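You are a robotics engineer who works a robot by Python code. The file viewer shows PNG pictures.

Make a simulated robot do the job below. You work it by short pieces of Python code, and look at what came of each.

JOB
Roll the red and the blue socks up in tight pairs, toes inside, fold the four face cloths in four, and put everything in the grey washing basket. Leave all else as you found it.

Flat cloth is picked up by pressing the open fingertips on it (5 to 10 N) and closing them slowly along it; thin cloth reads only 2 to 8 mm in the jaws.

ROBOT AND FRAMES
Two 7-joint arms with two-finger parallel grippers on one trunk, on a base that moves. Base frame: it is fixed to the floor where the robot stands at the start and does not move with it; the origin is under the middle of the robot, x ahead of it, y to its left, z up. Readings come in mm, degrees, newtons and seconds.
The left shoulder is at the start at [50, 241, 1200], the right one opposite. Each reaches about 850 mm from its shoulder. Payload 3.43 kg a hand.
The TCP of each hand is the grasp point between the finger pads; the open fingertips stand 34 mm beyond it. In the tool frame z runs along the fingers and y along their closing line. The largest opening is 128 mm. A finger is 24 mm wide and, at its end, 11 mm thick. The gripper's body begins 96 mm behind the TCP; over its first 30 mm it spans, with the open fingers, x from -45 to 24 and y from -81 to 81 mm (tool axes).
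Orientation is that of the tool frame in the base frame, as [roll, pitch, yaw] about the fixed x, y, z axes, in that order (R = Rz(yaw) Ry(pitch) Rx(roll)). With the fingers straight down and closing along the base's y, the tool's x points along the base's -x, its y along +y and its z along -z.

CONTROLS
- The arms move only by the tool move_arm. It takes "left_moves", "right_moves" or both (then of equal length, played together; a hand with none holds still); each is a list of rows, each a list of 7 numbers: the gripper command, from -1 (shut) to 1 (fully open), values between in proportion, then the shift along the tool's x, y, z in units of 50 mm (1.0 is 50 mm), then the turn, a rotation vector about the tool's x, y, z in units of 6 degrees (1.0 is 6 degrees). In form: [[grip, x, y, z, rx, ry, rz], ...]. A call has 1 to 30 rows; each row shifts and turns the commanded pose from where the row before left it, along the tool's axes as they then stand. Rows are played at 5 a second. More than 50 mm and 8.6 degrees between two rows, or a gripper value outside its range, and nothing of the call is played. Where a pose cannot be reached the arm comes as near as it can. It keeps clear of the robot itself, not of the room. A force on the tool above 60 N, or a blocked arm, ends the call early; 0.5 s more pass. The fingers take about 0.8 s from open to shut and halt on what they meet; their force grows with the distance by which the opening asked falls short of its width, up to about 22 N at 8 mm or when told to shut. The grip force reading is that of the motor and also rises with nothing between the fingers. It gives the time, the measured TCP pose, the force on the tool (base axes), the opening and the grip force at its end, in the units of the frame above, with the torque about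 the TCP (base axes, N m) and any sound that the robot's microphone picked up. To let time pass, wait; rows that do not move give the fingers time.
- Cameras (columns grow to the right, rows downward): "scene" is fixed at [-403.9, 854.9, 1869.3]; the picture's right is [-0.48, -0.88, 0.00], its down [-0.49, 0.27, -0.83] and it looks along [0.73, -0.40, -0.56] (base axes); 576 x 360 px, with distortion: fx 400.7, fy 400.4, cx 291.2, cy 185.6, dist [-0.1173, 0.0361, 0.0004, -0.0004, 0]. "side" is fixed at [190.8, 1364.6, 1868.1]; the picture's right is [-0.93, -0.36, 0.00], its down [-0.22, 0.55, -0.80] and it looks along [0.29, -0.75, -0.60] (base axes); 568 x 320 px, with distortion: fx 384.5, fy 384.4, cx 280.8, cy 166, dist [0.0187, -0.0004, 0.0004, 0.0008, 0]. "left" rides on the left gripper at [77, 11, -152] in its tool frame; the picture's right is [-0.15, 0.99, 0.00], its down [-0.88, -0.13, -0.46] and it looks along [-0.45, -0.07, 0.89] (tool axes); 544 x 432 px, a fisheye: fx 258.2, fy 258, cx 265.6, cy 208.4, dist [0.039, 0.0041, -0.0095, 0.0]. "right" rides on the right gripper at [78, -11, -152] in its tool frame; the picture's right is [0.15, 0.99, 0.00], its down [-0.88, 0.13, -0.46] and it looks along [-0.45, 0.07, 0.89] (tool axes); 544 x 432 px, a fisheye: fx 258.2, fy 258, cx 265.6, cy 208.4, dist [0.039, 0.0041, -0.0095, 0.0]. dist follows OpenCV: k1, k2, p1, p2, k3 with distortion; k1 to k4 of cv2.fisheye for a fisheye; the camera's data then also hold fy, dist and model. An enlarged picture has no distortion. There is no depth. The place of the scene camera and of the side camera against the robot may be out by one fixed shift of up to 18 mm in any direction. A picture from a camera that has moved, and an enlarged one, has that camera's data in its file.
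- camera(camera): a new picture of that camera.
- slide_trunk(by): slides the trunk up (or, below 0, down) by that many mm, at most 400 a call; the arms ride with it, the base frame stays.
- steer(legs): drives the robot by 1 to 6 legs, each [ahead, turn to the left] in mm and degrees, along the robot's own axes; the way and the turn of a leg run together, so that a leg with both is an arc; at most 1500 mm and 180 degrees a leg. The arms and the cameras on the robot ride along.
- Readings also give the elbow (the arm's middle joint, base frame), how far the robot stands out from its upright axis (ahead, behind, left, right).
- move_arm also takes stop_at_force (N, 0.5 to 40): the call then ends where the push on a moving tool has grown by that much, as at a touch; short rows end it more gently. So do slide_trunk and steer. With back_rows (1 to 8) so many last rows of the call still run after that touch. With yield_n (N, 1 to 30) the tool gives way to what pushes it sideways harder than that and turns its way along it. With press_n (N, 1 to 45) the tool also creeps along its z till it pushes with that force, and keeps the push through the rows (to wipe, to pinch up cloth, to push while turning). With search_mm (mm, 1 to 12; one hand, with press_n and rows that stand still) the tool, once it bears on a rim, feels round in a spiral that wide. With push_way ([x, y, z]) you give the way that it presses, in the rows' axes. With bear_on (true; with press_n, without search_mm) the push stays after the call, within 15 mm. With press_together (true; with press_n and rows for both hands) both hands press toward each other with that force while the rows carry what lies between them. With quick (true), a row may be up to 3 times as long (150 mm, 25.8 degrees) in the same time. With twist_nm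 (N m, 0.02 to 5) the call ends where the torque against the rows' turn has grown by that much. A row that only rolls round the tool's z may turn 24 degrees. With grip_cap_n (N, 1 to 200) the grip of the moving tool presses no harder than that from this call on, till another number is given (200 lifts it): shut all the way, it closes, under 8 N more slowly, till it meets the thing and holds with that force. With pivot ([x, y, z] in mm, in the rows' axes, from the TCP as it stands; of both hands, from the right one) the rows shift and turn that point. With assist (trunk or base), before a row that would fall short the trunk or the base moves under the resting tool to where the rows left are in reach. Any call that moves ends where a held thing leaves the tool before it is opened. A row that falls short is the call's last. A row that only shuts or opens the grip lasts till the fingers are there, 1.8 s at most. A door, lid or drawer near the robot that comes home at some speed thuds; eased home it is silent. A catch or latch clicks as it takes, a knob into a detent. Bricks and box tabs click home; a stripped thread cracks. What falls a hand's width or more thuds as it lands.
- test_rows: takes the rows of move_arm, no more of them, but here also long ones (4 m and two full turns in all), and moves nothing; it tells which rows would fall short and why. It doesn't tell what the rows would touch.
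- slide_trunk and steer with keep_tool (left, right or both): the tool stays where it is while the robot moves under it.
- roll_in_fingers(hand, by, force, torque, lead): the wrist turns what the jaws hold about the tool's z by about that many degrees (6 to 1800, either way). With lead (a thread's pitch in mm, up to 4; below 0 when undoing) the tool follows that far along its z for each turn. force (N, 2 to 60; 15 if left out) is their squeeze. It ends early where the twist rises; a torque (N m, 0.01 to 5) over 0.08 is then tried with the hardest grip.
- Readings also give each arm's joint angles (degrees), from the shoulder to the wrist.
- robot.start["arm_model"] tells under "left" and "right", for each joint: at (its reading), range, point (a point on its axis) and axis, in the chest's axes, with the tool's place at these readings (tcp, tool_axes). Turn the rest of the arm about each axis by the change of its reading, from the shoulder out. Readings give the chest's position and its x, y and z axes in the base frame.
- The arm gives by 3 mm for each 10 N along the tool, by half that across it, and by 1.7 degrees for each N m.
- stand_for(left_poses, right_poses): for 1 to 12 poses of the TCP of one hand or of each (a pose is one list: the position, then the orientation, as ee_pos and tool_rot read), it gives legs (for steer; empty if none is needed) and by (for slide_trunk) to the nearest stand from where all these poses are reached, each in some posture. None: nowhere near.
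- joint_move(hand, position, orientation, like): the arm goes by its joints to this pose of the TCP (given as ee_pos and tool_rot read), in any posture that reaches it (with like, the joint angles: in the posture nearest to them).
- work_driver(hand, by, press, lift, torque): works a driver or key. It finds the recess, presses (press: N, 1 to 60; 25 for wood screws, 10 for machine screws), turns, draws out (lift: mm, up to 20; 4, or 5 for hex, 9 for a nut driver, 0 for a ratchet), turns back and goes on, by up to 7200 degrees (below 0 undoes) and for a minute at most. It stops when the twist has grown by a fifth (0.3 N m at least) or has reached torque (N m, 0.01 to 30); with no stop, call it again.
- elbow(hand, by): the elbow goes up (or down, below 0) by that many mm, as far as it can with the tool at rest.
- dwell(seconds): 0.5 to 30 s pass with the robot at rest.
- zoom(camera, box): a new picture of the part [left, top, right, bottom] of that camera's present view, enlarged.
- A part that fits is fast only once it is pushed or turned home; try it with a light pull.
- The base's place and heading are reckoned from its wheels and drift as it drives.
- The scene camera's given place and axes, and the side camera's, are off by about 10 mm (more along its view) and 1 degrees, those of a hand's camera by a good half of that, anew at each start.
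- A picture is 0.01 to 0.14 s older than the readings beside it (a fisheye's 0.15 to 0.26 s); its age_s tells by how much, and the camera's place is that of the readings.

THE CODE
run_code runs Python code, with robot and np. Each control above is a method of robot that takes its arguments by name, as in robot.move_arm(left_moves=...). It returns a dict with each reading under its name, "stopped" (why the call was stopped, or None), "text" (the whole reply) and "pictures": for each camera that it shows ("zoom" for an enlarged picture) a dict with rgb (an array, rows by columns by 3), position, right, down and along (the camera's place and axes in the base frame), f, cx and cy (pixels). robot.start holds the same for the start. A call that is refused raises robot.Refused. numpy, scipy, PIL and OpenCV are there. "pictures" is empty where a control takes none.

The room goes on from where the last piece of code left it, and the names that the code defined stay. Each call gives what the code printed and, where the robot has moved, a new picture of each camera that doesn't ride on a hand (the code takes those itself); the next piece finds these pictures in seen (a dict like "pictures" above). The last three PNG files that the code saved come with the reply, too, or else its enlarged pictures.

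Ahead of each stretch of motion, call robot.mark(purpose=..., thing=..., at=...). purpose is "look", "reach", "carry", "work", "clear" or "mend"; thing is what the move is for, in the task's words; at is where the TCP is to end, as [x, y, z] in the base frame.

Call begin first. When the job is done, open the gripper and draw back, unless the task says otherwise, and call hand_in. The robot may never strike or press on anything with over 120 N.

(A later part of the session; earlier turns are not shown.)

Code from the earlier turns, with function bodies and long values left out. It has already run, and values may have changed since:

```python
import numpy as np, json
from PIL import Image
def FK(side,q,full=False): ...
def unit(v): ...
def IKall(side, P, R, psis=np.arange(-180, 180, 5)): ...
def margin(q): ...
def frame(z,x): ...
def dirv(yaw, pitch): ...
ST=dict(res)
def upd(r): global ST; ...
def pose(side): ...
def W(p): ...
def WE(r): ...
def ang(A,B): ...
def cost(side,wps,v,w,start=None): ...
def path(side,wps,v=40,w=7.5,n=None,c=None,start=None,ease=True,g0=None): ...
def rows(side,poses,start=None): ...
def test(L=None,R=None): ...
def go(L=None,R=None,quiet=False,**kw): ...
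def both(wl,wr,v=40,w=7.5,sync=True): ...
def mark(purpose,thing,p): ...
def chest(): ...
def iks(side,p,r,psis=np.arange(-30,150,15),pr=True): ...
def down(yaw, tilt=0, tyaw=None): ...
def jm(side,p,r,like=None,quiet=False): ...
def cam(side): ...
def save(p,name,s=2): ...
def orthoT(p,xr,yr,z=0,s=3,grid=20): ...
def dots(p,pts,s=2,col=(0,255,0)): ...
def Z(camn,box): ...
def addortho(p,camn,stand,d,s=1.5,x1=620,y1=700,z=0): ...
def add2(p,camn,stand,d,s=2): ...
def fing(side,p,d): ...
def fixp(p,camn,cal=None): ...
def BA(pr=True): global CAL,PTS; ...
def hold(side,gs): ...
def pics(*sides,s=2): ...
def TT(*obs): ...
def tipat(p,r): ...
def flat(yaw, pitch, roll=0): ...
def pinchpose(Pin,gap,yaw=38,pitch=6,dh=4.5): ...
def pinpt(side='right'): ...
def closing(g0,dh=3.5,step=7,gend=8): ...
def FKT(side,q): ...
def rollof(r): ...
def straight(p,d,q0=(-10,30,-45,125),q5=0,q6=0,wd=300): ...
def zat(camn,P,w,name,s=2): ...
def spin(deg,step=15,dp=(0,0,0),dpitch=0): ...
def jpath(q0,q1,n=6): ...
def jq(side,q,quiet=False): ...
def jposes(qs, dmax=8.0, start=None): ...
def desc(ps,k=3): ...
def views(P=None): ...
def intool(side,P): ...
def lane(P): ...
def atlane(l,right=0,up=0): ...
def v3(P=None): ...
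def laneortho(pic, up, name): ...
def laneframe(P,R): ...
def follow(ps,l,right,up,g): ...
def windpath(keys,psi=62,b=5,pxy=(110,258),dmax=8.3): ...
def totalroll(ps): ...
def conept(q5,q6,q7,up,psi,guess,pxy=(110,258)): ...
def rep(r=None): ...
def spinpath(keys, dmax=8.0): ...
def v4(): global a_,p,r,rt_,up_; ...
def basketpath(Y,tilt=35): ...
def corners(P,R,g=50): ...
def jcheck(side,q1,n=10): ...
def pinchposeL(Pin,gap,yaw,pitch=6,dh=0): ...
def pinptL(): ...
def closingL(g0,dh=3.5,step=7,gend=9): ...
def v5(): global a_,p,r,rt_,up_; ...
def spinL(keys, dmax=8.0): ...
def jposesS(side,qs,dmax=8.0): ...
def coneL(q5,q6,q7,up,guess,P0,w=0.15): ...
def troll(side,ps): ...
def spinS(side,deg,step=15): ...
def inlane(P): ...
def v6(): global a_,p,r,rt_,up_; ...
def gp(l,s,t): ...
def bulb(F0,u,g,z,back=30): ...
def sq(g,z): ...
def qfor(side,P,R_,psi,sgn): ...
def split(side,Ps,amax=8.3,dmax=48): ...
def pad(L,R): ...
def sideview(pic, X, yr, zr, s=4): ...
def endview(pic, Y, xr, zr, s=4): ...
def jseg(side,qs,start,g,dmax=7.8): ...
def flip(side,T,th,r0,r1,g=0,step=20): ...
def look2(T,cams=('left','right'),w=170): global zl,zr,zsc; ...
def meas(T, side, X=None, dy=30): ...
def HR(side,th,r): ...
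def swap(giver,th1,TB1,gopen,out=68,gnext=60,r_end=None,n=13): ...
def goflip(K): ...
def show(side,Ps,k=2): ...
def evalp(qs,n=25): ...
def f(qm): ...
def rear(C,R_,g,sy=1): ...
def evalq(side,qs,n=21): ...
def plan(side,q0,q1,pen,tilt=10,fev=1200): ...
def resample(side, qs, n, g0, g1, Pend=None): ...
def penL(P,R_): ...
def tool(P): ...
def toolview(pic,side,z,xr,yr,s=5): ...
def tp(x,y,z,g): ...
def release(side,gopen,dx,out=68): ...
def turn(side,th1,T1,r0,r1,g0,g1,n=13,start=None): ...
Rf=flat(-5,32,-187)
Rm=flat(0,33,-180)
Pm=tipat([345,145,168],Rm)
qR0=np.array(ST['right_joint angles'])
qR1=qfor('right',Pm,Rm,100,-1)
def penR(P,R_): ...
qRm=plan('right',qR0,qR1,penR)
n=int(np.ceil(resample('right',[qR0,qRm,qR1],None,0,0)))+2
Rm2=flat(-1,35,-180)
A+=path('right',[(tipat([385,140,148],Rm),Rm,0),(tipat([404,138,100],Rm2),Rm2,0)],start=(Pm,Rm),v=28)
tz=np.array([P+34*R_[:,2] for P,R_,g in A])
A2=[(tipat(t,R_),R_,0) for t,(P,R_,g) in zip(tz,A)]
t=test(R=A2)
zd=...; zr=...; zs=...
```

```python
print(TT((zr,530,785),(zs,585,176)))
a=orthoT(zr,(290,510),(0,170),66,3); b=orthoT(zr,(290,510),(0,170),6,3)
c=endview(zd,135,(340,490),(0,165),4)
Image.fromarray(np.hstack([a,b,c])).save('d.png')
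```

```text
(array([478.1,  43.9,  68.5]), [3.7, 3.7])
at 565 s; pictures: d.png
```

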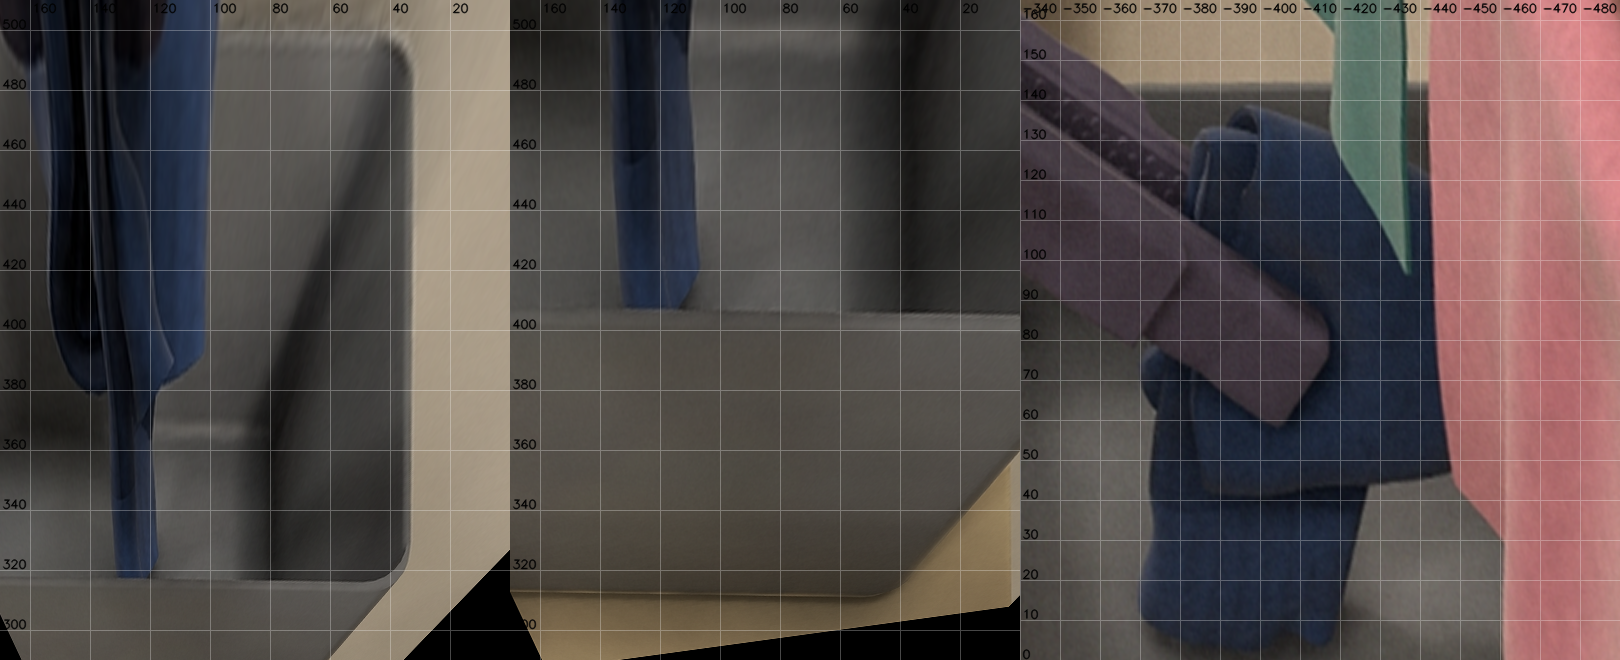

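```python
Rf=flat(-5,35,-190)
f_=lambda y,r: flat(y,35,r)
wp=[(tipat([406,126,84],f_(-1,-181)),f_(-1,-181),0),(tipat([408,100,60],f_(-3,-184)),f_(-3,-184),0),(tipat([409,78,47],f_(-4,-188)),f_(-4,-188),0),(tipat([410,67,41],Rf),Rf,0)]
Pp=path('right',wp,v=11)
c=corners(Pp[-1][0],Rf,36); print(c[:,2].min(),c[4:12].round())
t=test(R=Pp)
if 'every row' in t:
    go(R=Pp)
    zs=zat('scene',np.array([420,75,40.]),70,'b.png'); zd=zat('side',np.array([420,75,40.]),60,'c.png')
```

```text
27.19442905869601 [[303.  -2. 123.]
 [250.   3. 160.]
 [330. 144. 145.]
 [278. 149. 181.]
 [277.   9.  86.]
 [225.  13. 122.]
 [305. 155. 107.]
 [252. 159. 144.]]
test 10 rows: every row is in reach
L p [178.  437.5 349.1] z [ 0.01 -0.99 -0.15] x [-0.   -0.15  0.99] F [-2.6  1.6  2.1] gap 20.7 gf 0.2 q [ 54.  48. -35.  92. -45.  70. -59.]
R p [381.6  68.8  61.2] z [ 0.81 -0.08 -0.58] x [-0.55  0.23 -0.8 ] F [ 2.8  0.8 -0.3] gap 12.6 gf 19.5 q [  76.   39. -102.   83.   20.  -48.   98.]
t 567.5 stopped None chestz 1130.3 {}
at 568 s; pictures: scene, side, b.png, c.png
```

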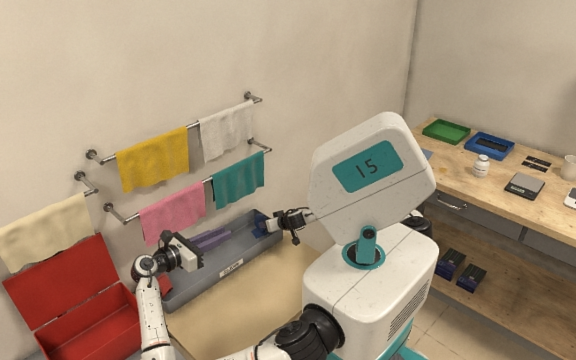

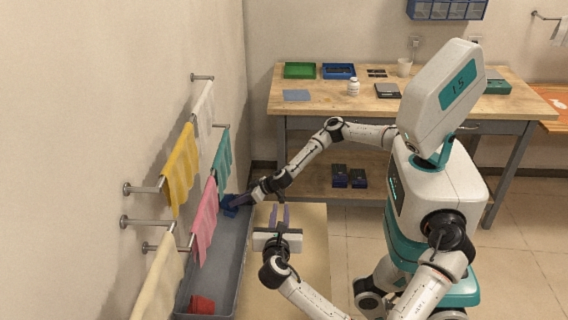

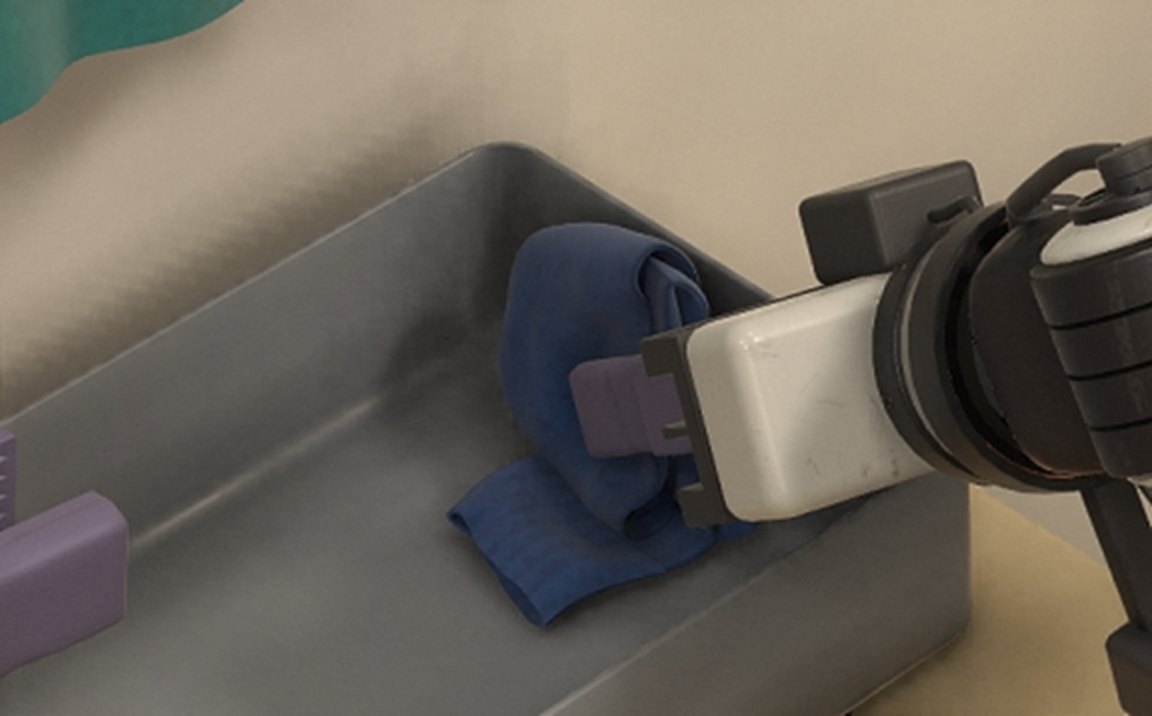

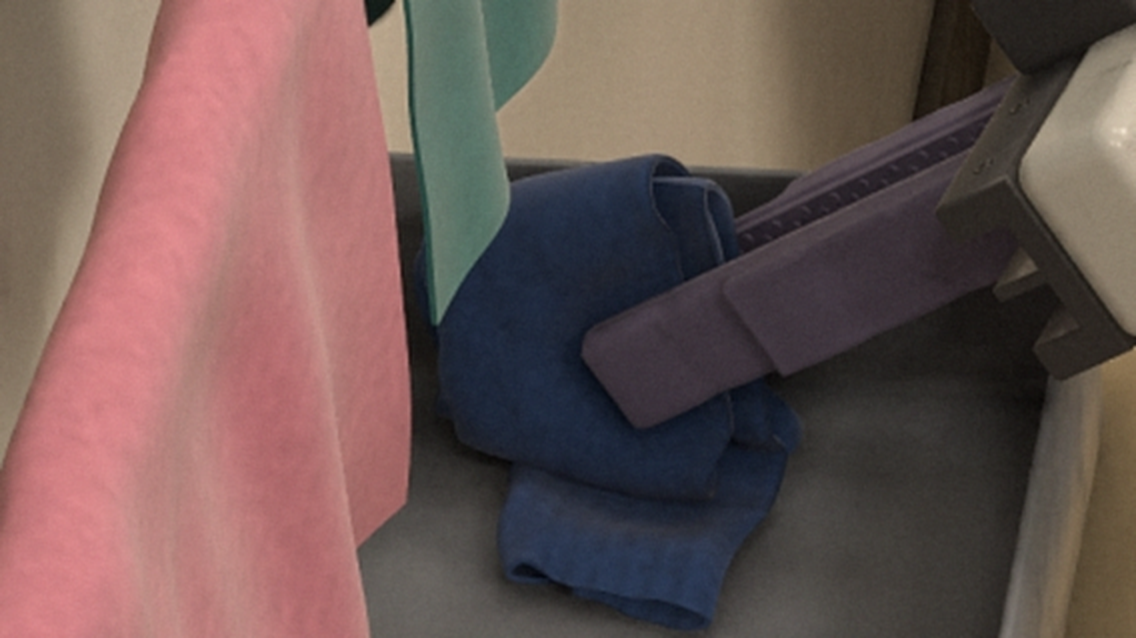

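```python
Rg=flat(-5,35,-172)
Pp=path('right',[(tipat([409,75,39],Rg),Rg,0)],v=10,w=5)
Pp+=[(tipat([409,y,38],Rg),Rg,g) for y,g in ((75,20),(76,26),(78,32),(80,38),(82,44),(83,48),(83,48))]
mark('clear','blue pair of socks',Pp[-1][0]); go(R=Pp)
zs=zat('scene',np.array([420,75,40.]),70,'b.png'); zd=zat('side',np.array([420,75,40.]),60,'c.png')
```

```text
L p [178.1 437.5 349. ] z [ 0.   -0.99 -0.15] x [-0.   -0.15  0.99] F [-2.1  1.8  3. ] gap 20.7 gf 0.0 q [ 55.  48. -36.  92. -44.  69. -60.]
R p [382.1  85.7  56.4] z [ 0.81 -0.07 -0.58] x [-0.58 -0.09 -0.81] F [ 3.3 -1.2  0.9] gap 47.9 gf 0.1 q [  79.   36. -108.   82.   20.  -47.   85.]
t 570.0 stopped None chestz 1130.7 {}
at 570 s; pictures: scene, side, b.png, c.png
```

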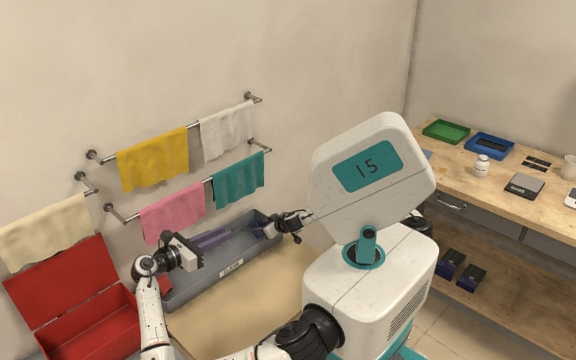

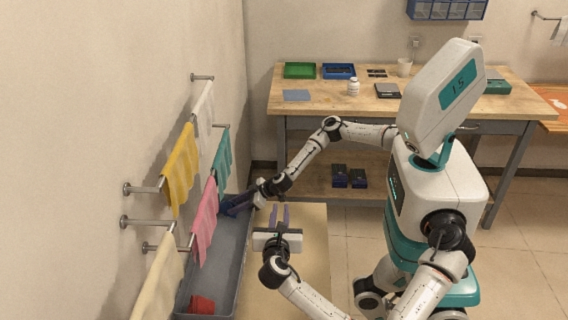

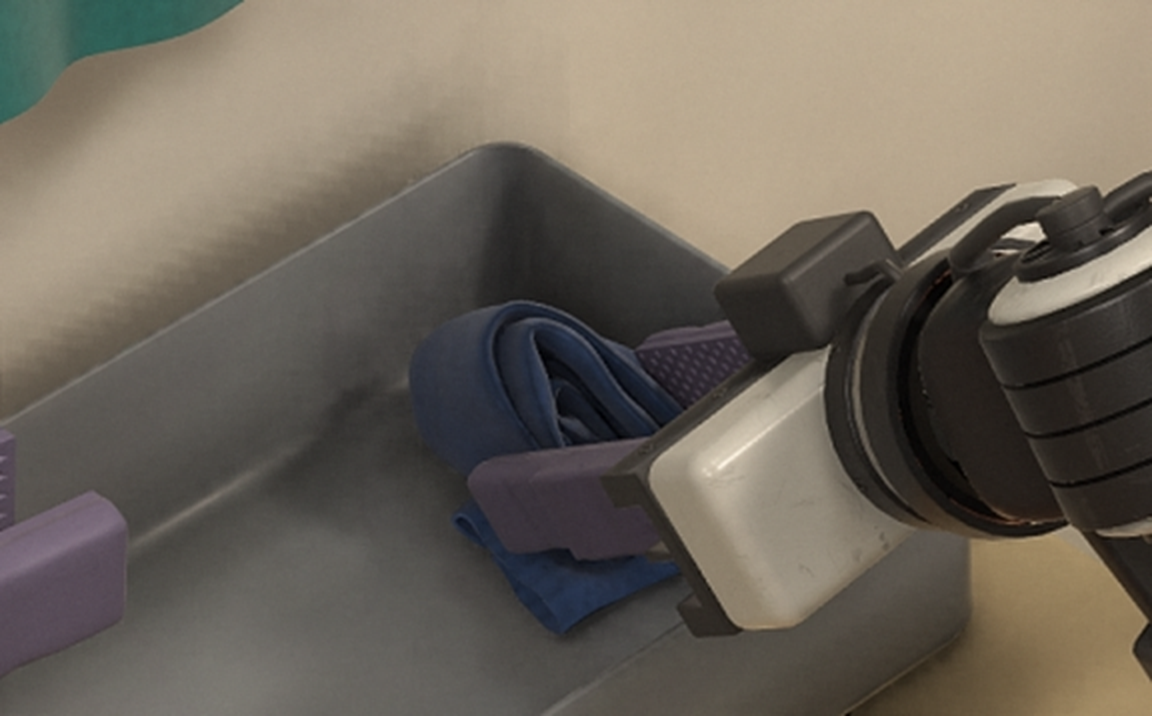

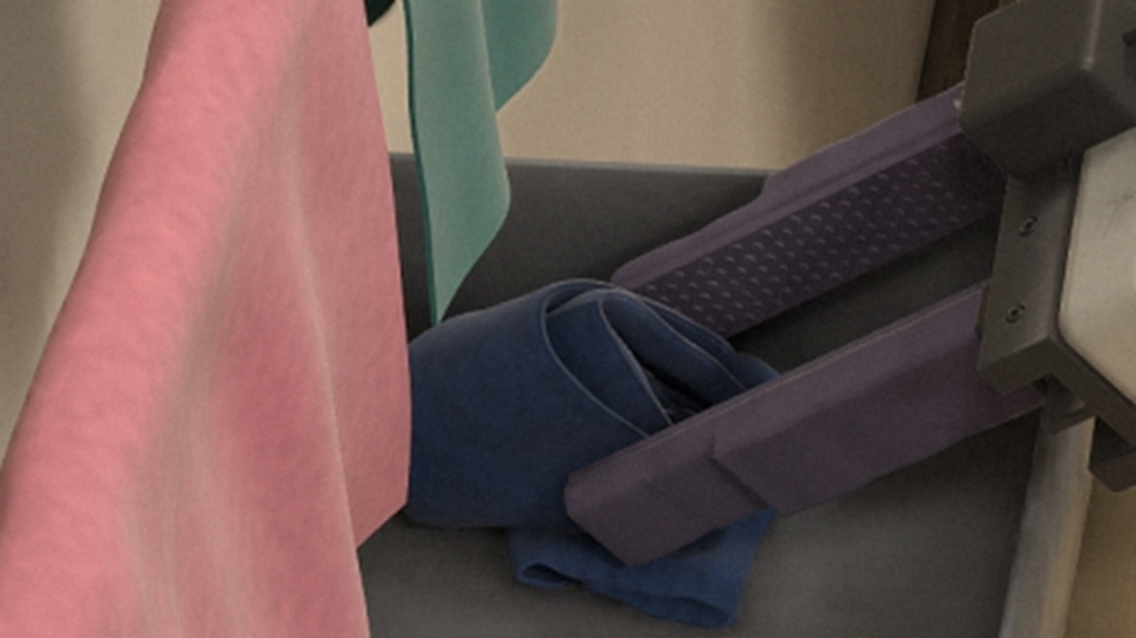

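```python
p,r=pose('right')
Pp=[(p-r[:,2]*d+[0,0,u],r,48) for d,u in ((3,0),(10,0),(20,1),(32,2),(46,4),(62,9),(80,20),(98,38),(110,55))]
mark('clear','blue pair of socks',Pp[-1][0])
go(R=Pp)
zr=zat('right',np.array([420,80,40.]),150,'a.png'); zs=zat('scene',np.array([420,80,40.]),60,'b.png'); zd=zat('side',np.array([420,80,40.]),55,'c.png')
```

```text
L p [178.1 437.3 349. ] z [ 0.01 -0.99 -0.15] x [-0.   -0.15  0.99] F [-1.9  1.8  2.7] gap 20.7 gf 0.1 q [ 55.  48. -36.  92. -44.  69. -59.]
R p [291.9  93.2 175.4] z [ 0.81 -0.07 -0.58] x [-0.58 -0.09 -0.81] F [ 2.  -0.7  0.1] gap 47.9 gf 0.1 q [  92.   50. -104.  114.   29.  -66.   81.]
t 572.5 stopped None chestz 1130.4 {}
at 573 s; pictures: scene, side, a.png, b.png, c.png
```

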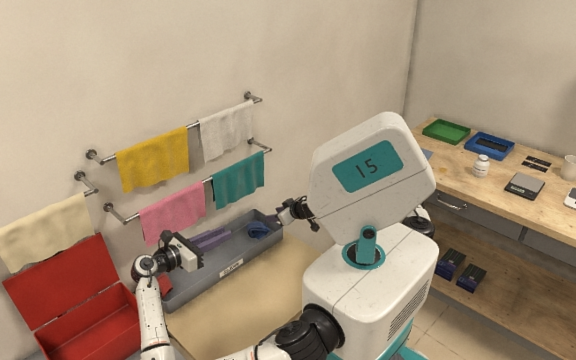

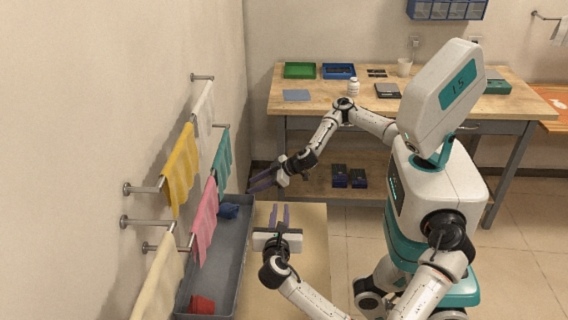

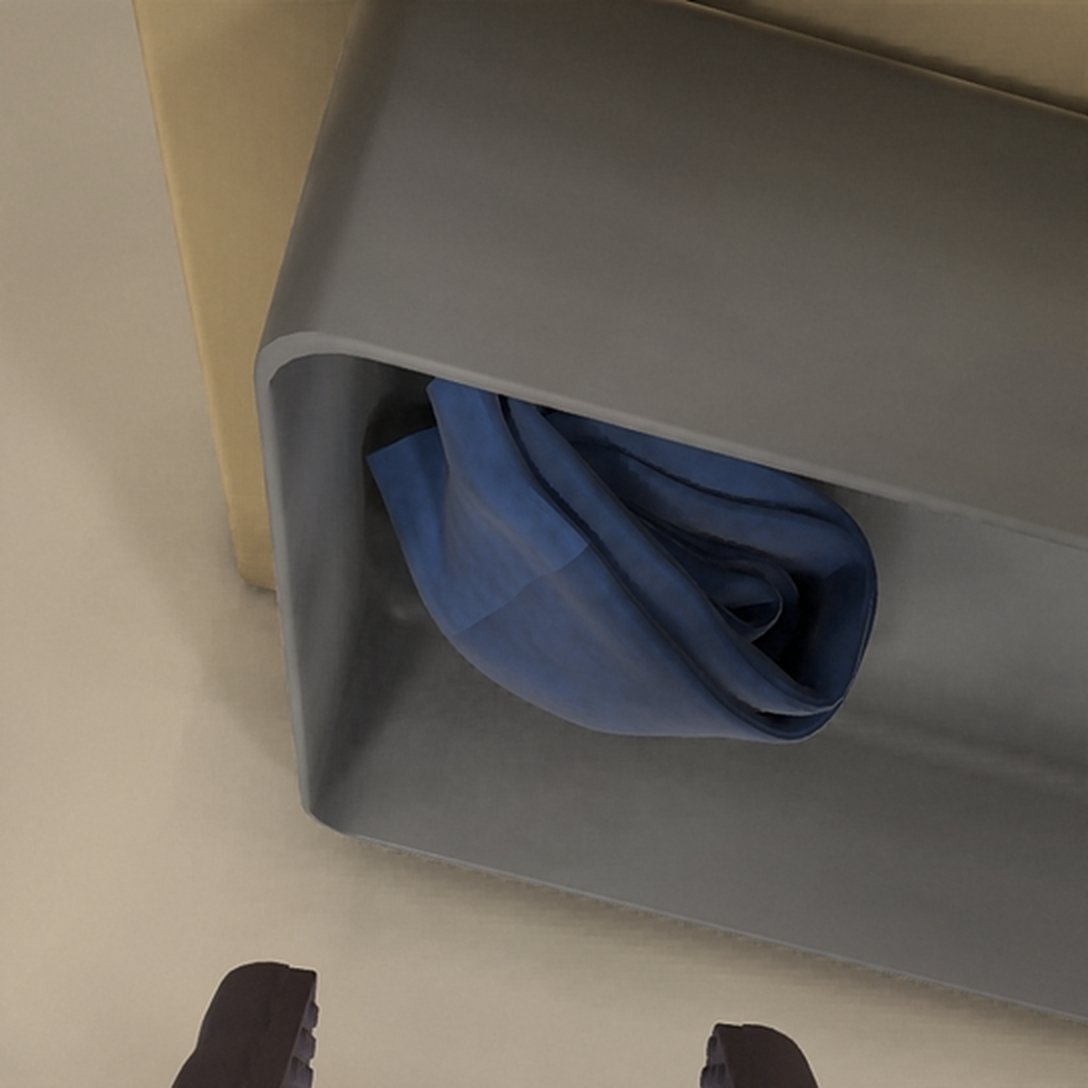

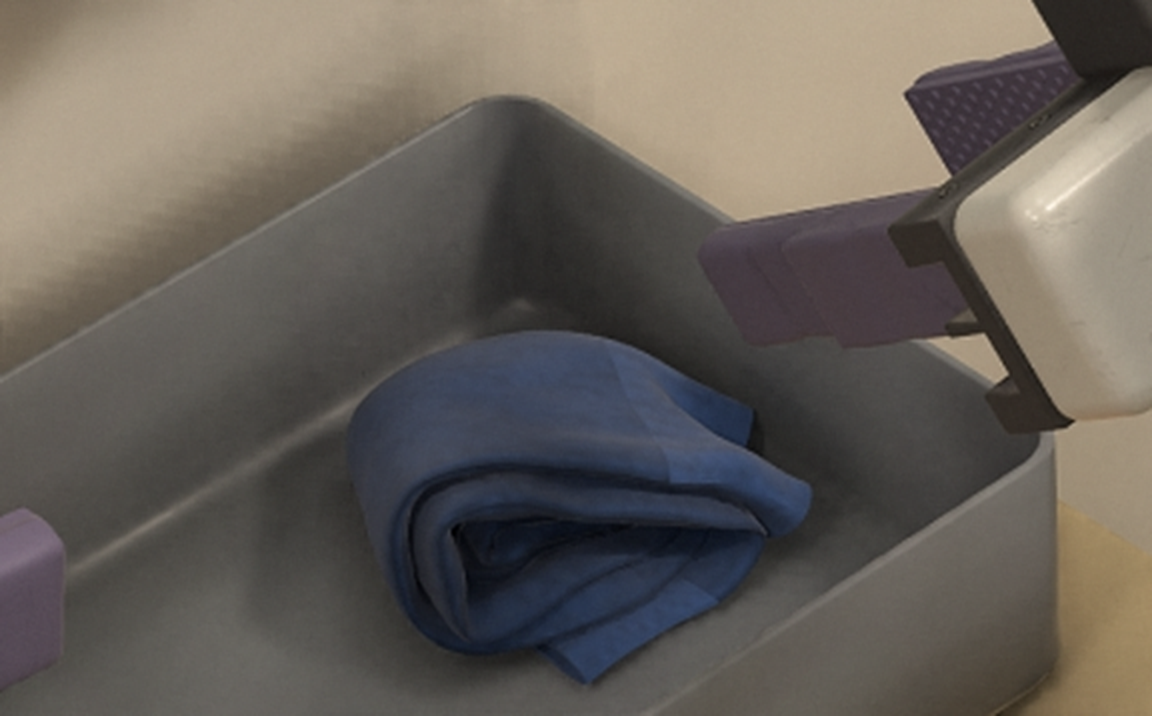

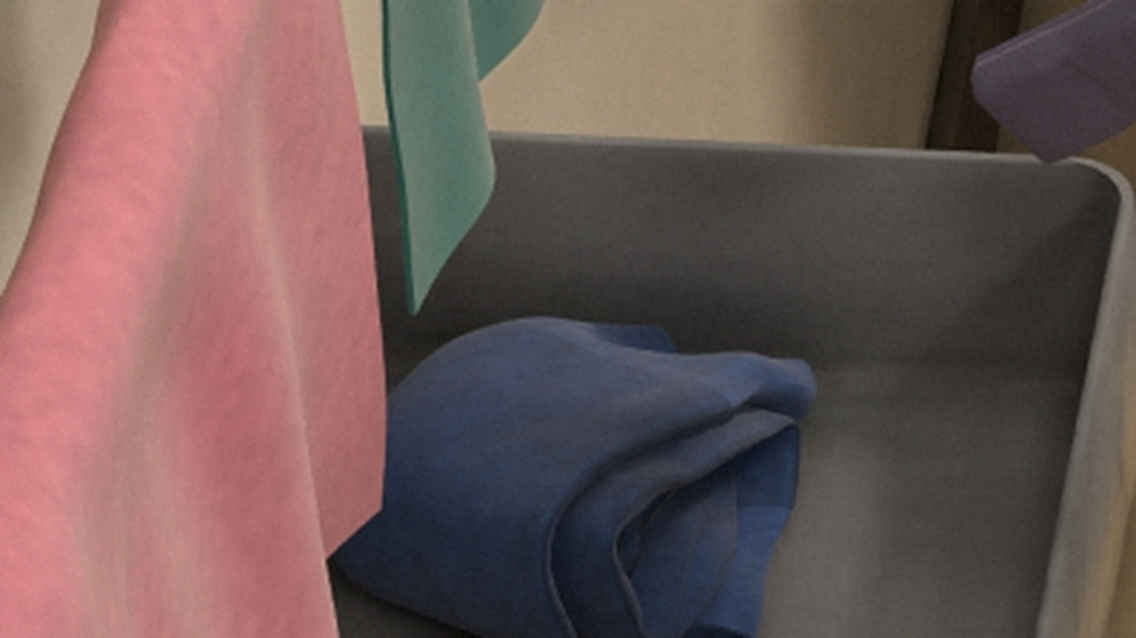

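```python
zd=zat('side',np.array([420,100,25.]),65,'c.png')
a=orthoT(zs,(340,500),(20,180),25,4); b=orthoT(zd,(340,500),(20,180),25,4); c=orthoT(zr,(340,500),(20,180),25,4)
Image.fromarray(np.hstack([a,b,c])).save('d.png')
print('cuff near corner',TT((zr,430,383),(zs,808,490)),'far',TT((zr,368,457),(zs,752,410)),'mouth top',TT((zr,810,738),(zs,410,500)))
```

```text
cuff near corner (array([376.4,  54.8,  21.4]), [4.8, 4.8]) far (array([406.1,  43.2,  19.9]), [4.5, 4.5]) mouth top (array([410.4, 138.8,  51.2]), [4.5, 4.5])
at 573 s; pictures: c.png, d.png
```

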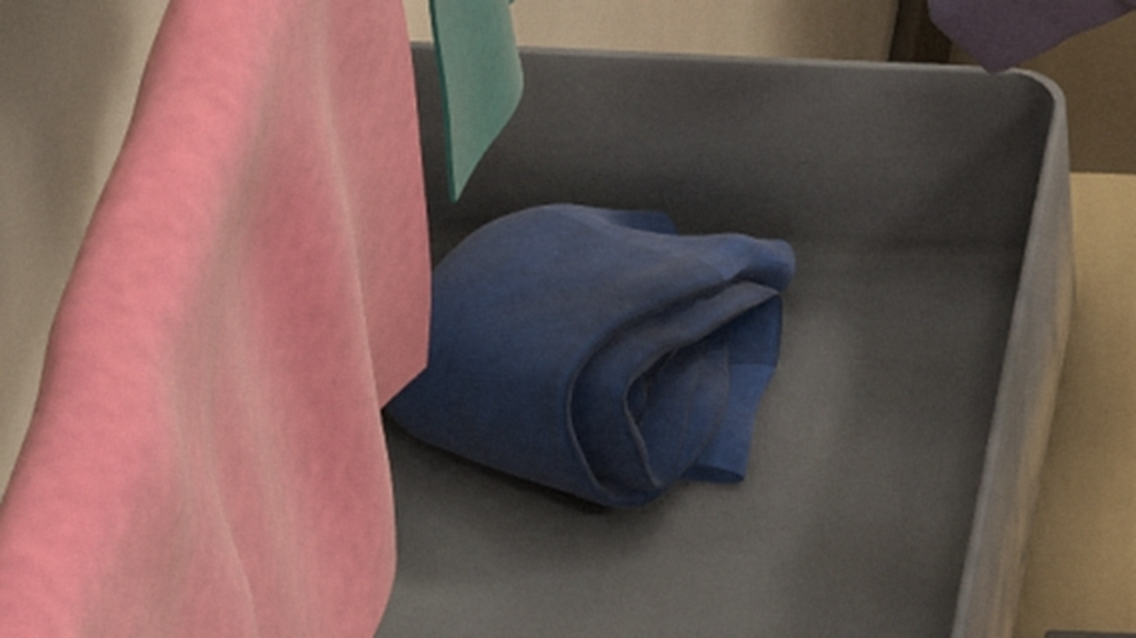

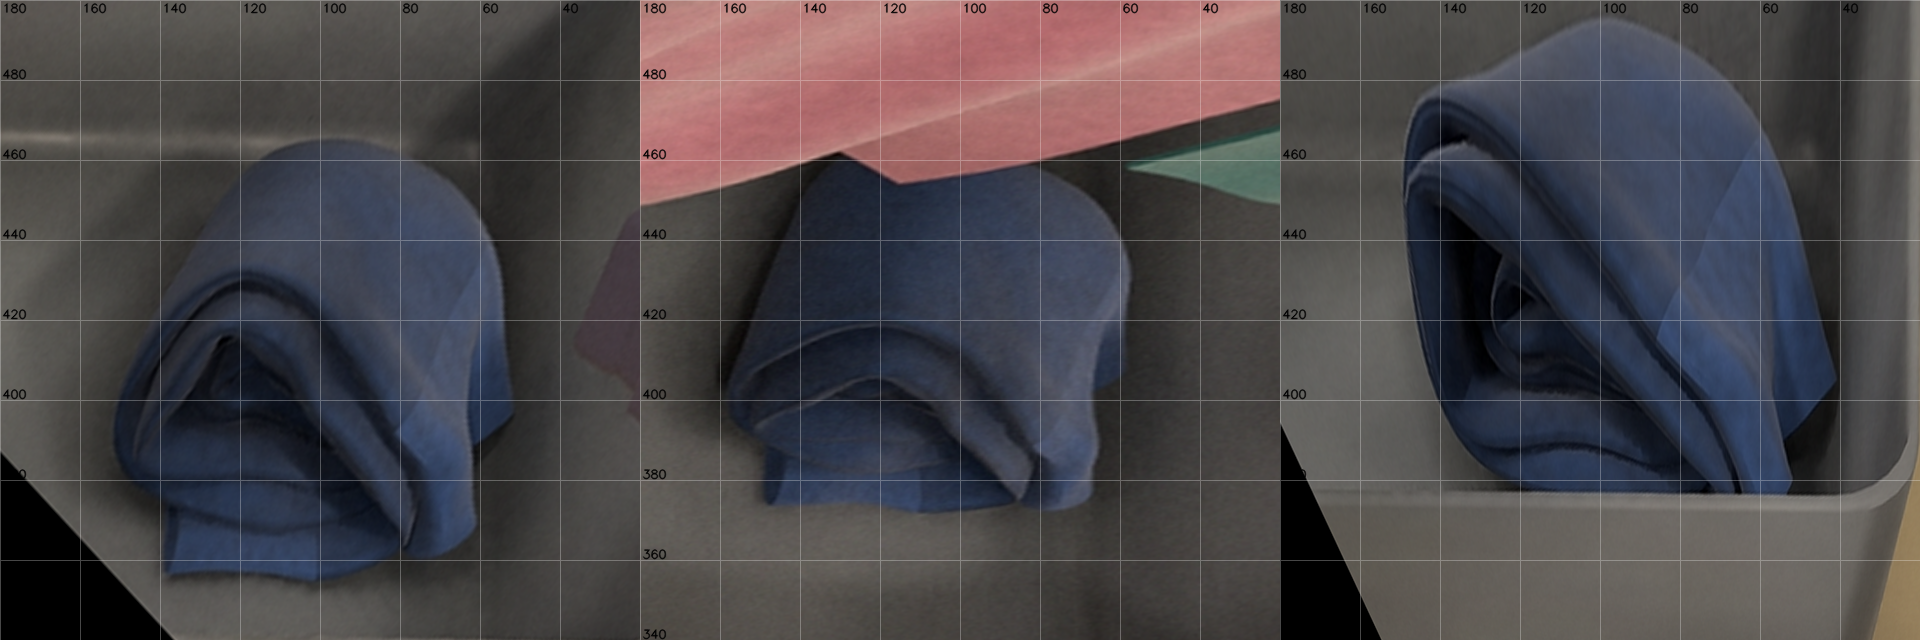

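```python
cs=zat('scene',np.array([400,320,320.]),200,'a.png'); cr=fixp(cam('right'),'right'); save(cr,'b.png',2); cl=fixp(cam('left'),'left'); save(cl,'c.png',2)
```

```text
at 573 s; pictures: a.png, b.png, c.png
```

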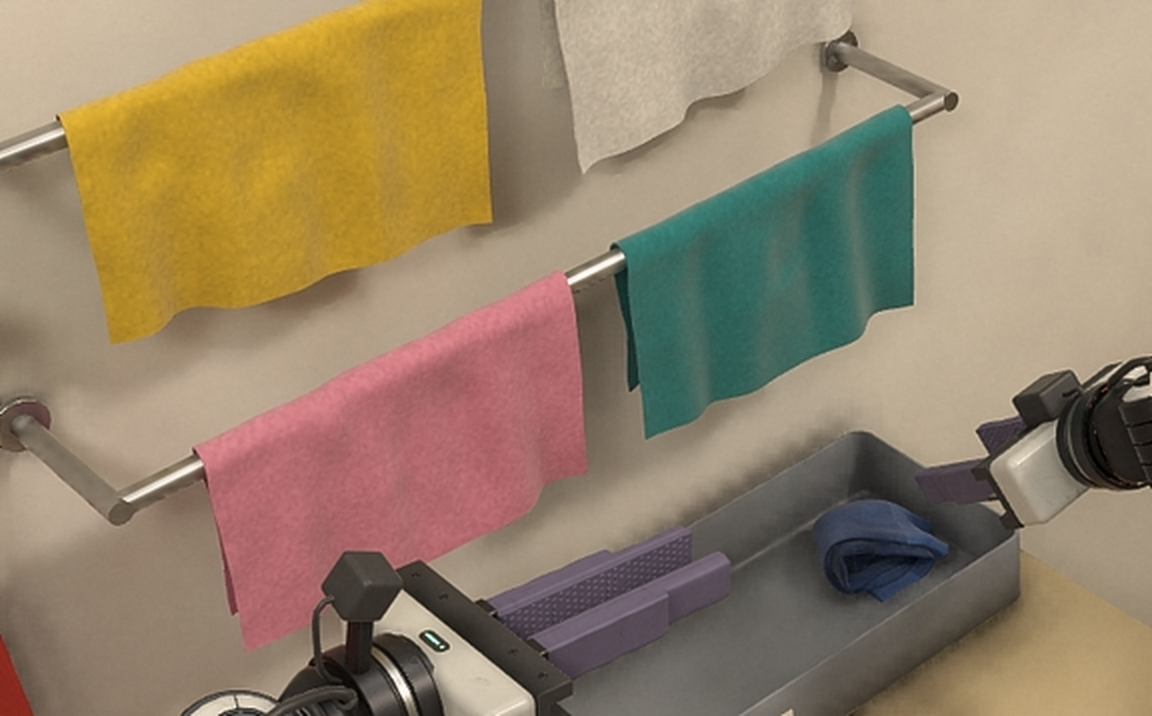

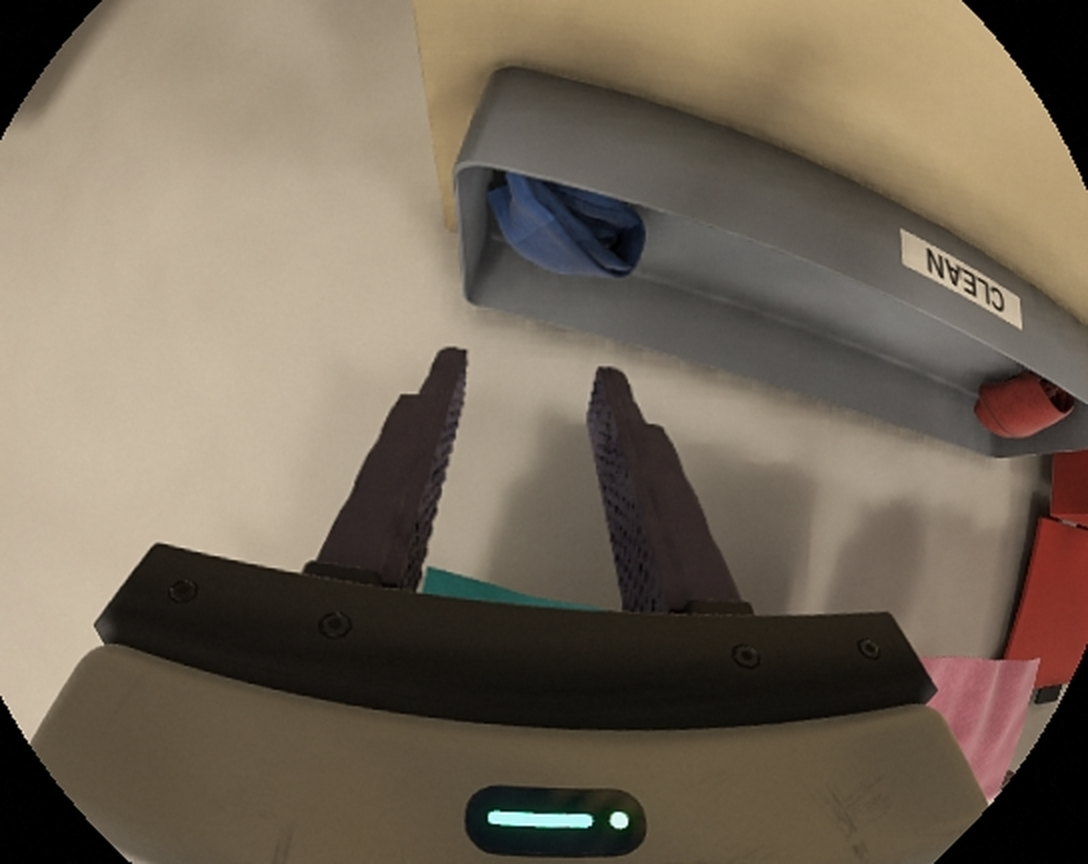

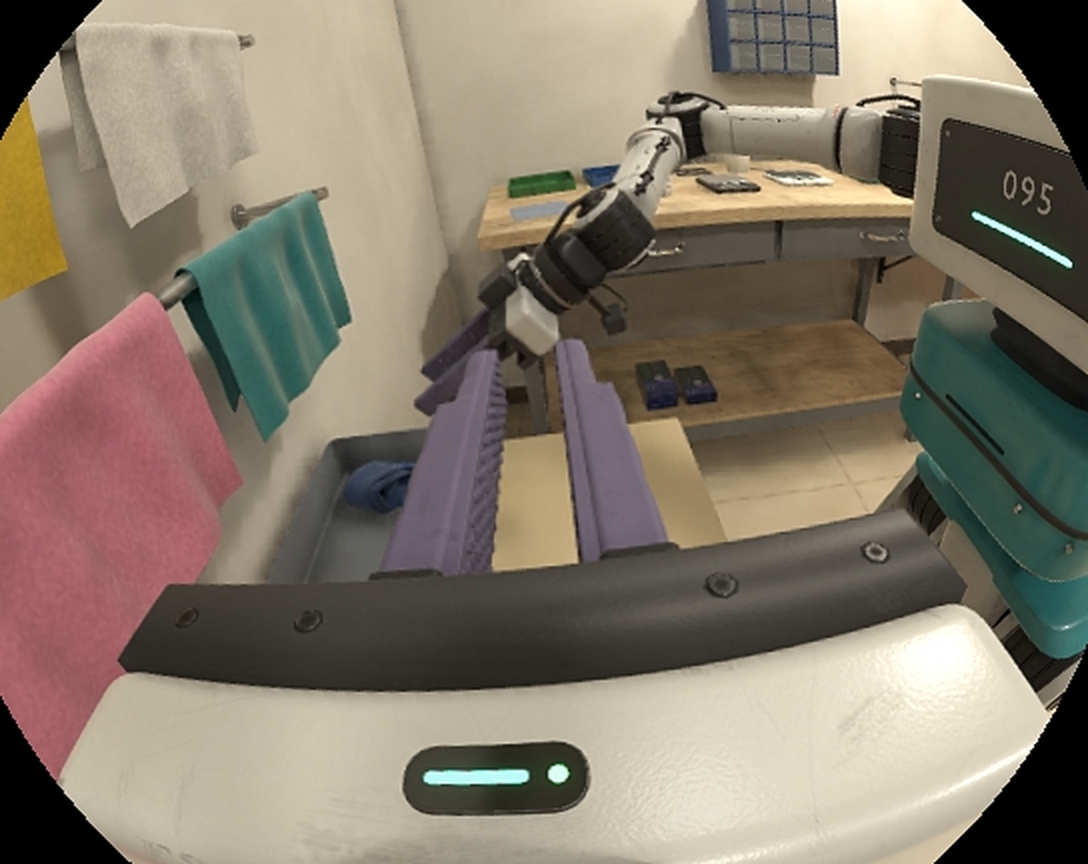

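```python
print('teal FL',TT((cs,647,437),(cl,265,442)),'BL',TT((cs,631,391),(cl,235,411)))
print('teal FR',TT((cs,913,304),(cr,428,568),(cl,351,321)),TT((cr,428,568),(cl,351,321)))
print('rail end',TT((cs,951,100),(cl,323,192)),'teal top L',TT((cs,617,243),(cl,182,268)))
print('pink FR',TT((cs,586,472),(cl,242,483)),'FL',TT((cs,246,649),(cr,1039,659)))
print('white FL',TT((cs,583,172),(cl,132,226)),'BL',TT((cs,545,87),(cl,80,172)),'FR',TT((cs,851,30),(cl,258,150)))
print('yellow FR',TT((cs,492,222),(cl,66,270)))
for side,tip,R_ in (('left',[385,268,250],flat(-55,-15,15)),('right',[385,88,255],flat(55,-15,-15)),('left',[165,265,15],flat(-78,38,90)),('right',[165,85,15],flat(78,38,-90)),('left',[160,265,300],flat(-78,10,110)),('right',[160,85,300],flat(78,10,-110))):
    iks(side,tipat(tip,R_),R_,np.arange(0,125,20))
```

```text
teal FL (array([381.3, 299.3, 258.3]), [1.3, 1.3]) BL (array([394.3, 297.8, 287.3]), [1.3, 1.3])
teal FR (array([384.5,  64.8, 243.3]), [3.0, 1.2, 3.6]) (array([386. ,  63.2, 244.4]), [2.0, 2.0])
rail end (array([389. ,  18.3, 384.8]), [3.1, 3.1]) teal top L (array([392.1, 291.5, 395. ]), [0.4, 0.4])
pink FR (array([374.6, 350.6, 263.7]), [1.2, 1.2]) FL (array([393.4, 572.9, 257.5]), [1.9, 1.9])
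white FL (array([421.3, 289.2, 432.4]), [0.3, 0.3]) BL (array([449.1, 289.4, 481. ]), [0.5, 0.5]) FR (array([420. ,  76.5, 449.8]), [3.8, 3.8])
yellow FR (array([421.8, 355.7, 427.7]), [0.3, 0.3])
left [366.16 294.9  241.2 ]
    0 [ 37.  -7.  -5.  64.  98. -47. 106.] elb [-60. 520. 141.] m 16
    0 [ 37.  -7.  -5.  64. -82.  47. -74.] elb [-60. 520. 141.] m 16
    20 [ 39.   3. -22.  64. 118. -36. 101.] elb [-50. 569. 147.] m 26
    20 [ 39.   3. -22.  64. -62.  36. -79.] elb [-50. 569. 147.] m 26
    40 [ 45.  12. -40.  64. 147. -28.  88.] elb [-35. 612. 169.] m 17
    40 [ 45.  12. -40.  64. -33.  28. -92.] elb [-35. 612. 169.] m 35
    60 [  53.   19.  -59.   64.    4.   26. -115.] elb [-17. 643. 203.] m 42
    80 [  63.   23.  -80.   64. -140.  -30.   44.] elb [  2. 660. 246.] m 24
    80 [  63.   23.  -80.   64.   40.   30. -136.] elb [  2. 660. 246.] m 36
    100 [  75.   22. -101.   64. -114.  -38.   32.] elb [ 21. 659. 293.] m 45
    100 [  75.   22. -101.   64.   66.   38. -148.] elb [ 21. 659. 293.] m 24
    120 [  85.   19. -122.   64.  -94.  -49.   28.] elb [ 36. 642. 338.] m 25
    120 [  85.   19. -122.   64.   86.   49. -152.] elb [ 36. 642. 338.] m 20
right [366.16  61.1  246.2 ]
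    0 [ 42.  18.  11.  52. 110. -73. 108.] elb [-47. -24. 170.] m 41
    0 [ 42.  18.  11.  52. -70.  73. -72.] elb [-47. -24. 170.] m 41
    20 [ 42.  27.  -7.  52. 129. -65. 103.] elb [-58. -62. 181.] m 35
    20 [ 42.  27.  -7.  52. -51.  65. -77.] elb [-58. -62. 181.] m 50
    40 [ 45.  35. -27.  52. 151. -60.  95.] elb [-63. -95. 203.] m 13
    40 [ 45.  35. -27.  52. -29.  60. -85.] elb [-63. -95. 203.] m 50
    60 [ 51.  42. -49.  52.  -6.  57. -95.] elb [ -61. -119.  235.] m 50
    80 [  62.   46.  -74.   52. -162.  -58.   75.] elb [ -52. -133.  271.] m 2
    80 [  62.   46.  -74.   52.   18.   58. -105.] elb [ -52. -133.  271.] m 50
    100 [  74.   46. -101.   52. -140.  -62.   66.] elb [ -38. -134.  309.] m 24
    100 [  74.   46. -101.   52.   40.   62. -114.] elb [ -38. -134.  309.] m 46
    120 [  85.   43. -127.   52. -120.  -69.   60.] elb [ -20. -122.  343.] m 20
    120 [  85.   43. -127.   52.   60.   69. -120.] elb [ -20. -122.  343.] m 20
left [159.43 291.21  35.93]
    0 [  15.   -6.  -10.   96.   44.  -88. -149.] elb [-160.  521.   84.] m 17
    0 [  15.   -6.  -10.   96. -136.   88.   31.] elb [-160.  521.   84.] m 17
    20 [  20.    8.  -24.   96.   55.  -77. -139.] elb [-140.  592.   91.] m 31
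    20 [  20.    8.  -24.   96. -125.   77.   41.] elb [-140.  592.   91.] m 31
    40 [  28.   20.  -39.   96.   66.  -64. -132.] elb [-112.  654.  121.] m 40
    40 [  28.   20.  -39.   96. -114.   64.   48.] elb [-112.  654.  121.] m 43
    60 [  40.   30.  -58.   96.   76.  -49. -126.] elb [-77. 699. 169.] m 46
    60 [  40.   30.  -58.   96. -104.   49.   54.] elb [-77. 699. 169.] m 48
    80 [  56.   35.  -80.   96.   86.  -34. -122.] elb [-41. 722. 230.] m 48
    80 [ 56.  35. -80.  96. -94.  34.  58.] elb [-41. 722. 230.] m 48
    100 [  74.   35. -104.   96.  102.  -19. -125.] elb [ -8. 719. 296.] m 43
    100 [  74.   35. -104.   96.  -78.   19.   55.] elb [ -8. 719. 296.] m 43
    120 [  89.   28. -126.   96.  157.   -7. -168.] elb [ 19. 692. 360.] m 4
    120 [  89.   28. -126.   96.  -23.    7.   12.] elb [ 19. 692. 360.] m 21
right [159.43  58.79  35.93]
    0 [  18.   15.   21.   87.   63. -109. -170.] elb [-147.  -13.   99.] m 2
    0 [  18.   15.   21.   87. -117.  109.   10.] elb [-147.  -13.   99.] m 6
    20 [  15.   29.    7.   87.   78.  -96. -165.] elb [-169.  -75.  118.] m 7
    20 [  15.   29.    7.   87. -102.   96.   15.] elb [-169.  -75.  118.] m 19
    40 [  15.   42.   -7.   87.   93.  -82. -164.] elb [-179. -130.  156.] m 8
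    40 [ 15.  42.  -7.  87. -87.  82.  16.] elb [-179. -130.  156.] m 33
    60 [  21.   55.  -27.   87.  108.  -69. -167.] elb [-174. -173.  208.] m 5
    60 [ 21.  55. -27.  87. -72.  69.  13.] elb [-174. -173.  208.] m 46
    80 [ 39.  65. -57.  87. -55.  56.   6.] elb [-157. -199.  269.] m 57
    100 [  73.   68. -103.   87.  -32.   47.   -7.] elb [-128. -203.  330.] m 44
    120 [  99.   60. -141.   87.   -4.   42.  -26.] elb [ -91. -187.  385.] m 6
left [153.04 297.75 305.9 ]
    0 [  30.   -4.   -4.  113.   70.  -89. -105.] elb [-89. 536. 117.] m 19
    0 [  30.   -4.   -4.  113. -110.   89.   75.] elb [-89. 536. 117.] m 19
    20 [  33.   12.  -15.  113.   80.  -73. -101.] elb [-81. 619. 130.] m 31
    20 [  33.   12.  -15.  113. -100.   73.   79.] elb [-81. 619. 130.] m 31
    40 [ 39.  27. -29. 113.  89. -56. -99.] elb [-71. 693. 170.] m 31
    40 [ 39.  27. -29. 113. -91.  56.  81.] elb [-71. 693. 170.] m 31
    60 [  52.   40.  -47.  113.  102.  -39. -101.] elb [-61. 748. 233.] m 31
    60 [ 52.  40. -47. 113. -78.  39.  79.] elb [-61. 748. 233.] m 31
    80 [  72.   49.  -73.  113.  123.  -24. -113.] elb [-53. 779. 312.] m 31
    80 [ 72.  49. -73. 113. -57.  24.  67.] elb [-53. 779. 312.] m 31
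    100 [  97.   49. -104.  113.   -3.   14.   21.] elb [-46. 781. 396.] m 31
    120 [ 118.   42. -130.  113. -125.  -23.  152.] elb [-42. 753. 476.] m 17
    120 [ 118.   42. -130.  113.   55.   23.  -28.] elb [-42. 753. 476.] m 17
    120 [ -62.  138.   50.  113. -125.  -23.  152.] elb [-42. 753. 476.] m 4
    120 [-62. 138.  50. 113.  55.  23. -28.] elb [-42. 753. 476.] m 4
right [153.04  52.25 305.9 ]
    0 [  31.   28.   23.   95.  105. -106. -117.] elb [-102.  -75.  153.] m 9
    0 [ 31.  28.  23.  95. -75. 106.  63.] elb [-102.  -75.  153.] m 9
    20 [  26.   42.   12.   95.  117.  -92. -122.] elb [-140. -133.  177.] m 23
    20 [ 26.  42.  12.  95. -63.  92.  58.] elb [-140. -133.  177.] m 23
    40 [  23.   56.    0.   95.  131.  -80. -131.] elb [-170. -181.  224.] m 33
    40 [ 23.  56.   0.  95. -49.  80.  49.] elb [-170. -181.  224.] m 35
    60 [  28.   70.  -18.   95.  148.  -70. -143.] elb [-187. -214.  287.] m 16
    60 [ 28.  70. -18.  95. -32.  70.  37.] elb [-187. -214.  287.] m 45
    80 [ 72.  81. -74.  95. -13.  64.  22.] elb [-191. -228.  359.] m 49
    100 [-43. 106.  28.  95.   8.  63.   6.] elb [-180. -220.  431.] m 23
    120 [ -33.  120.    4.   95. -153.  -68.  170.] elb [-156. -193.  495.] m 2
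    120 [-33. 120.   4.  95.  27.  68. -10.] elb [-156. -193.  495.] m 27
at 573 s; pictures: none, as the robot has not moved
```

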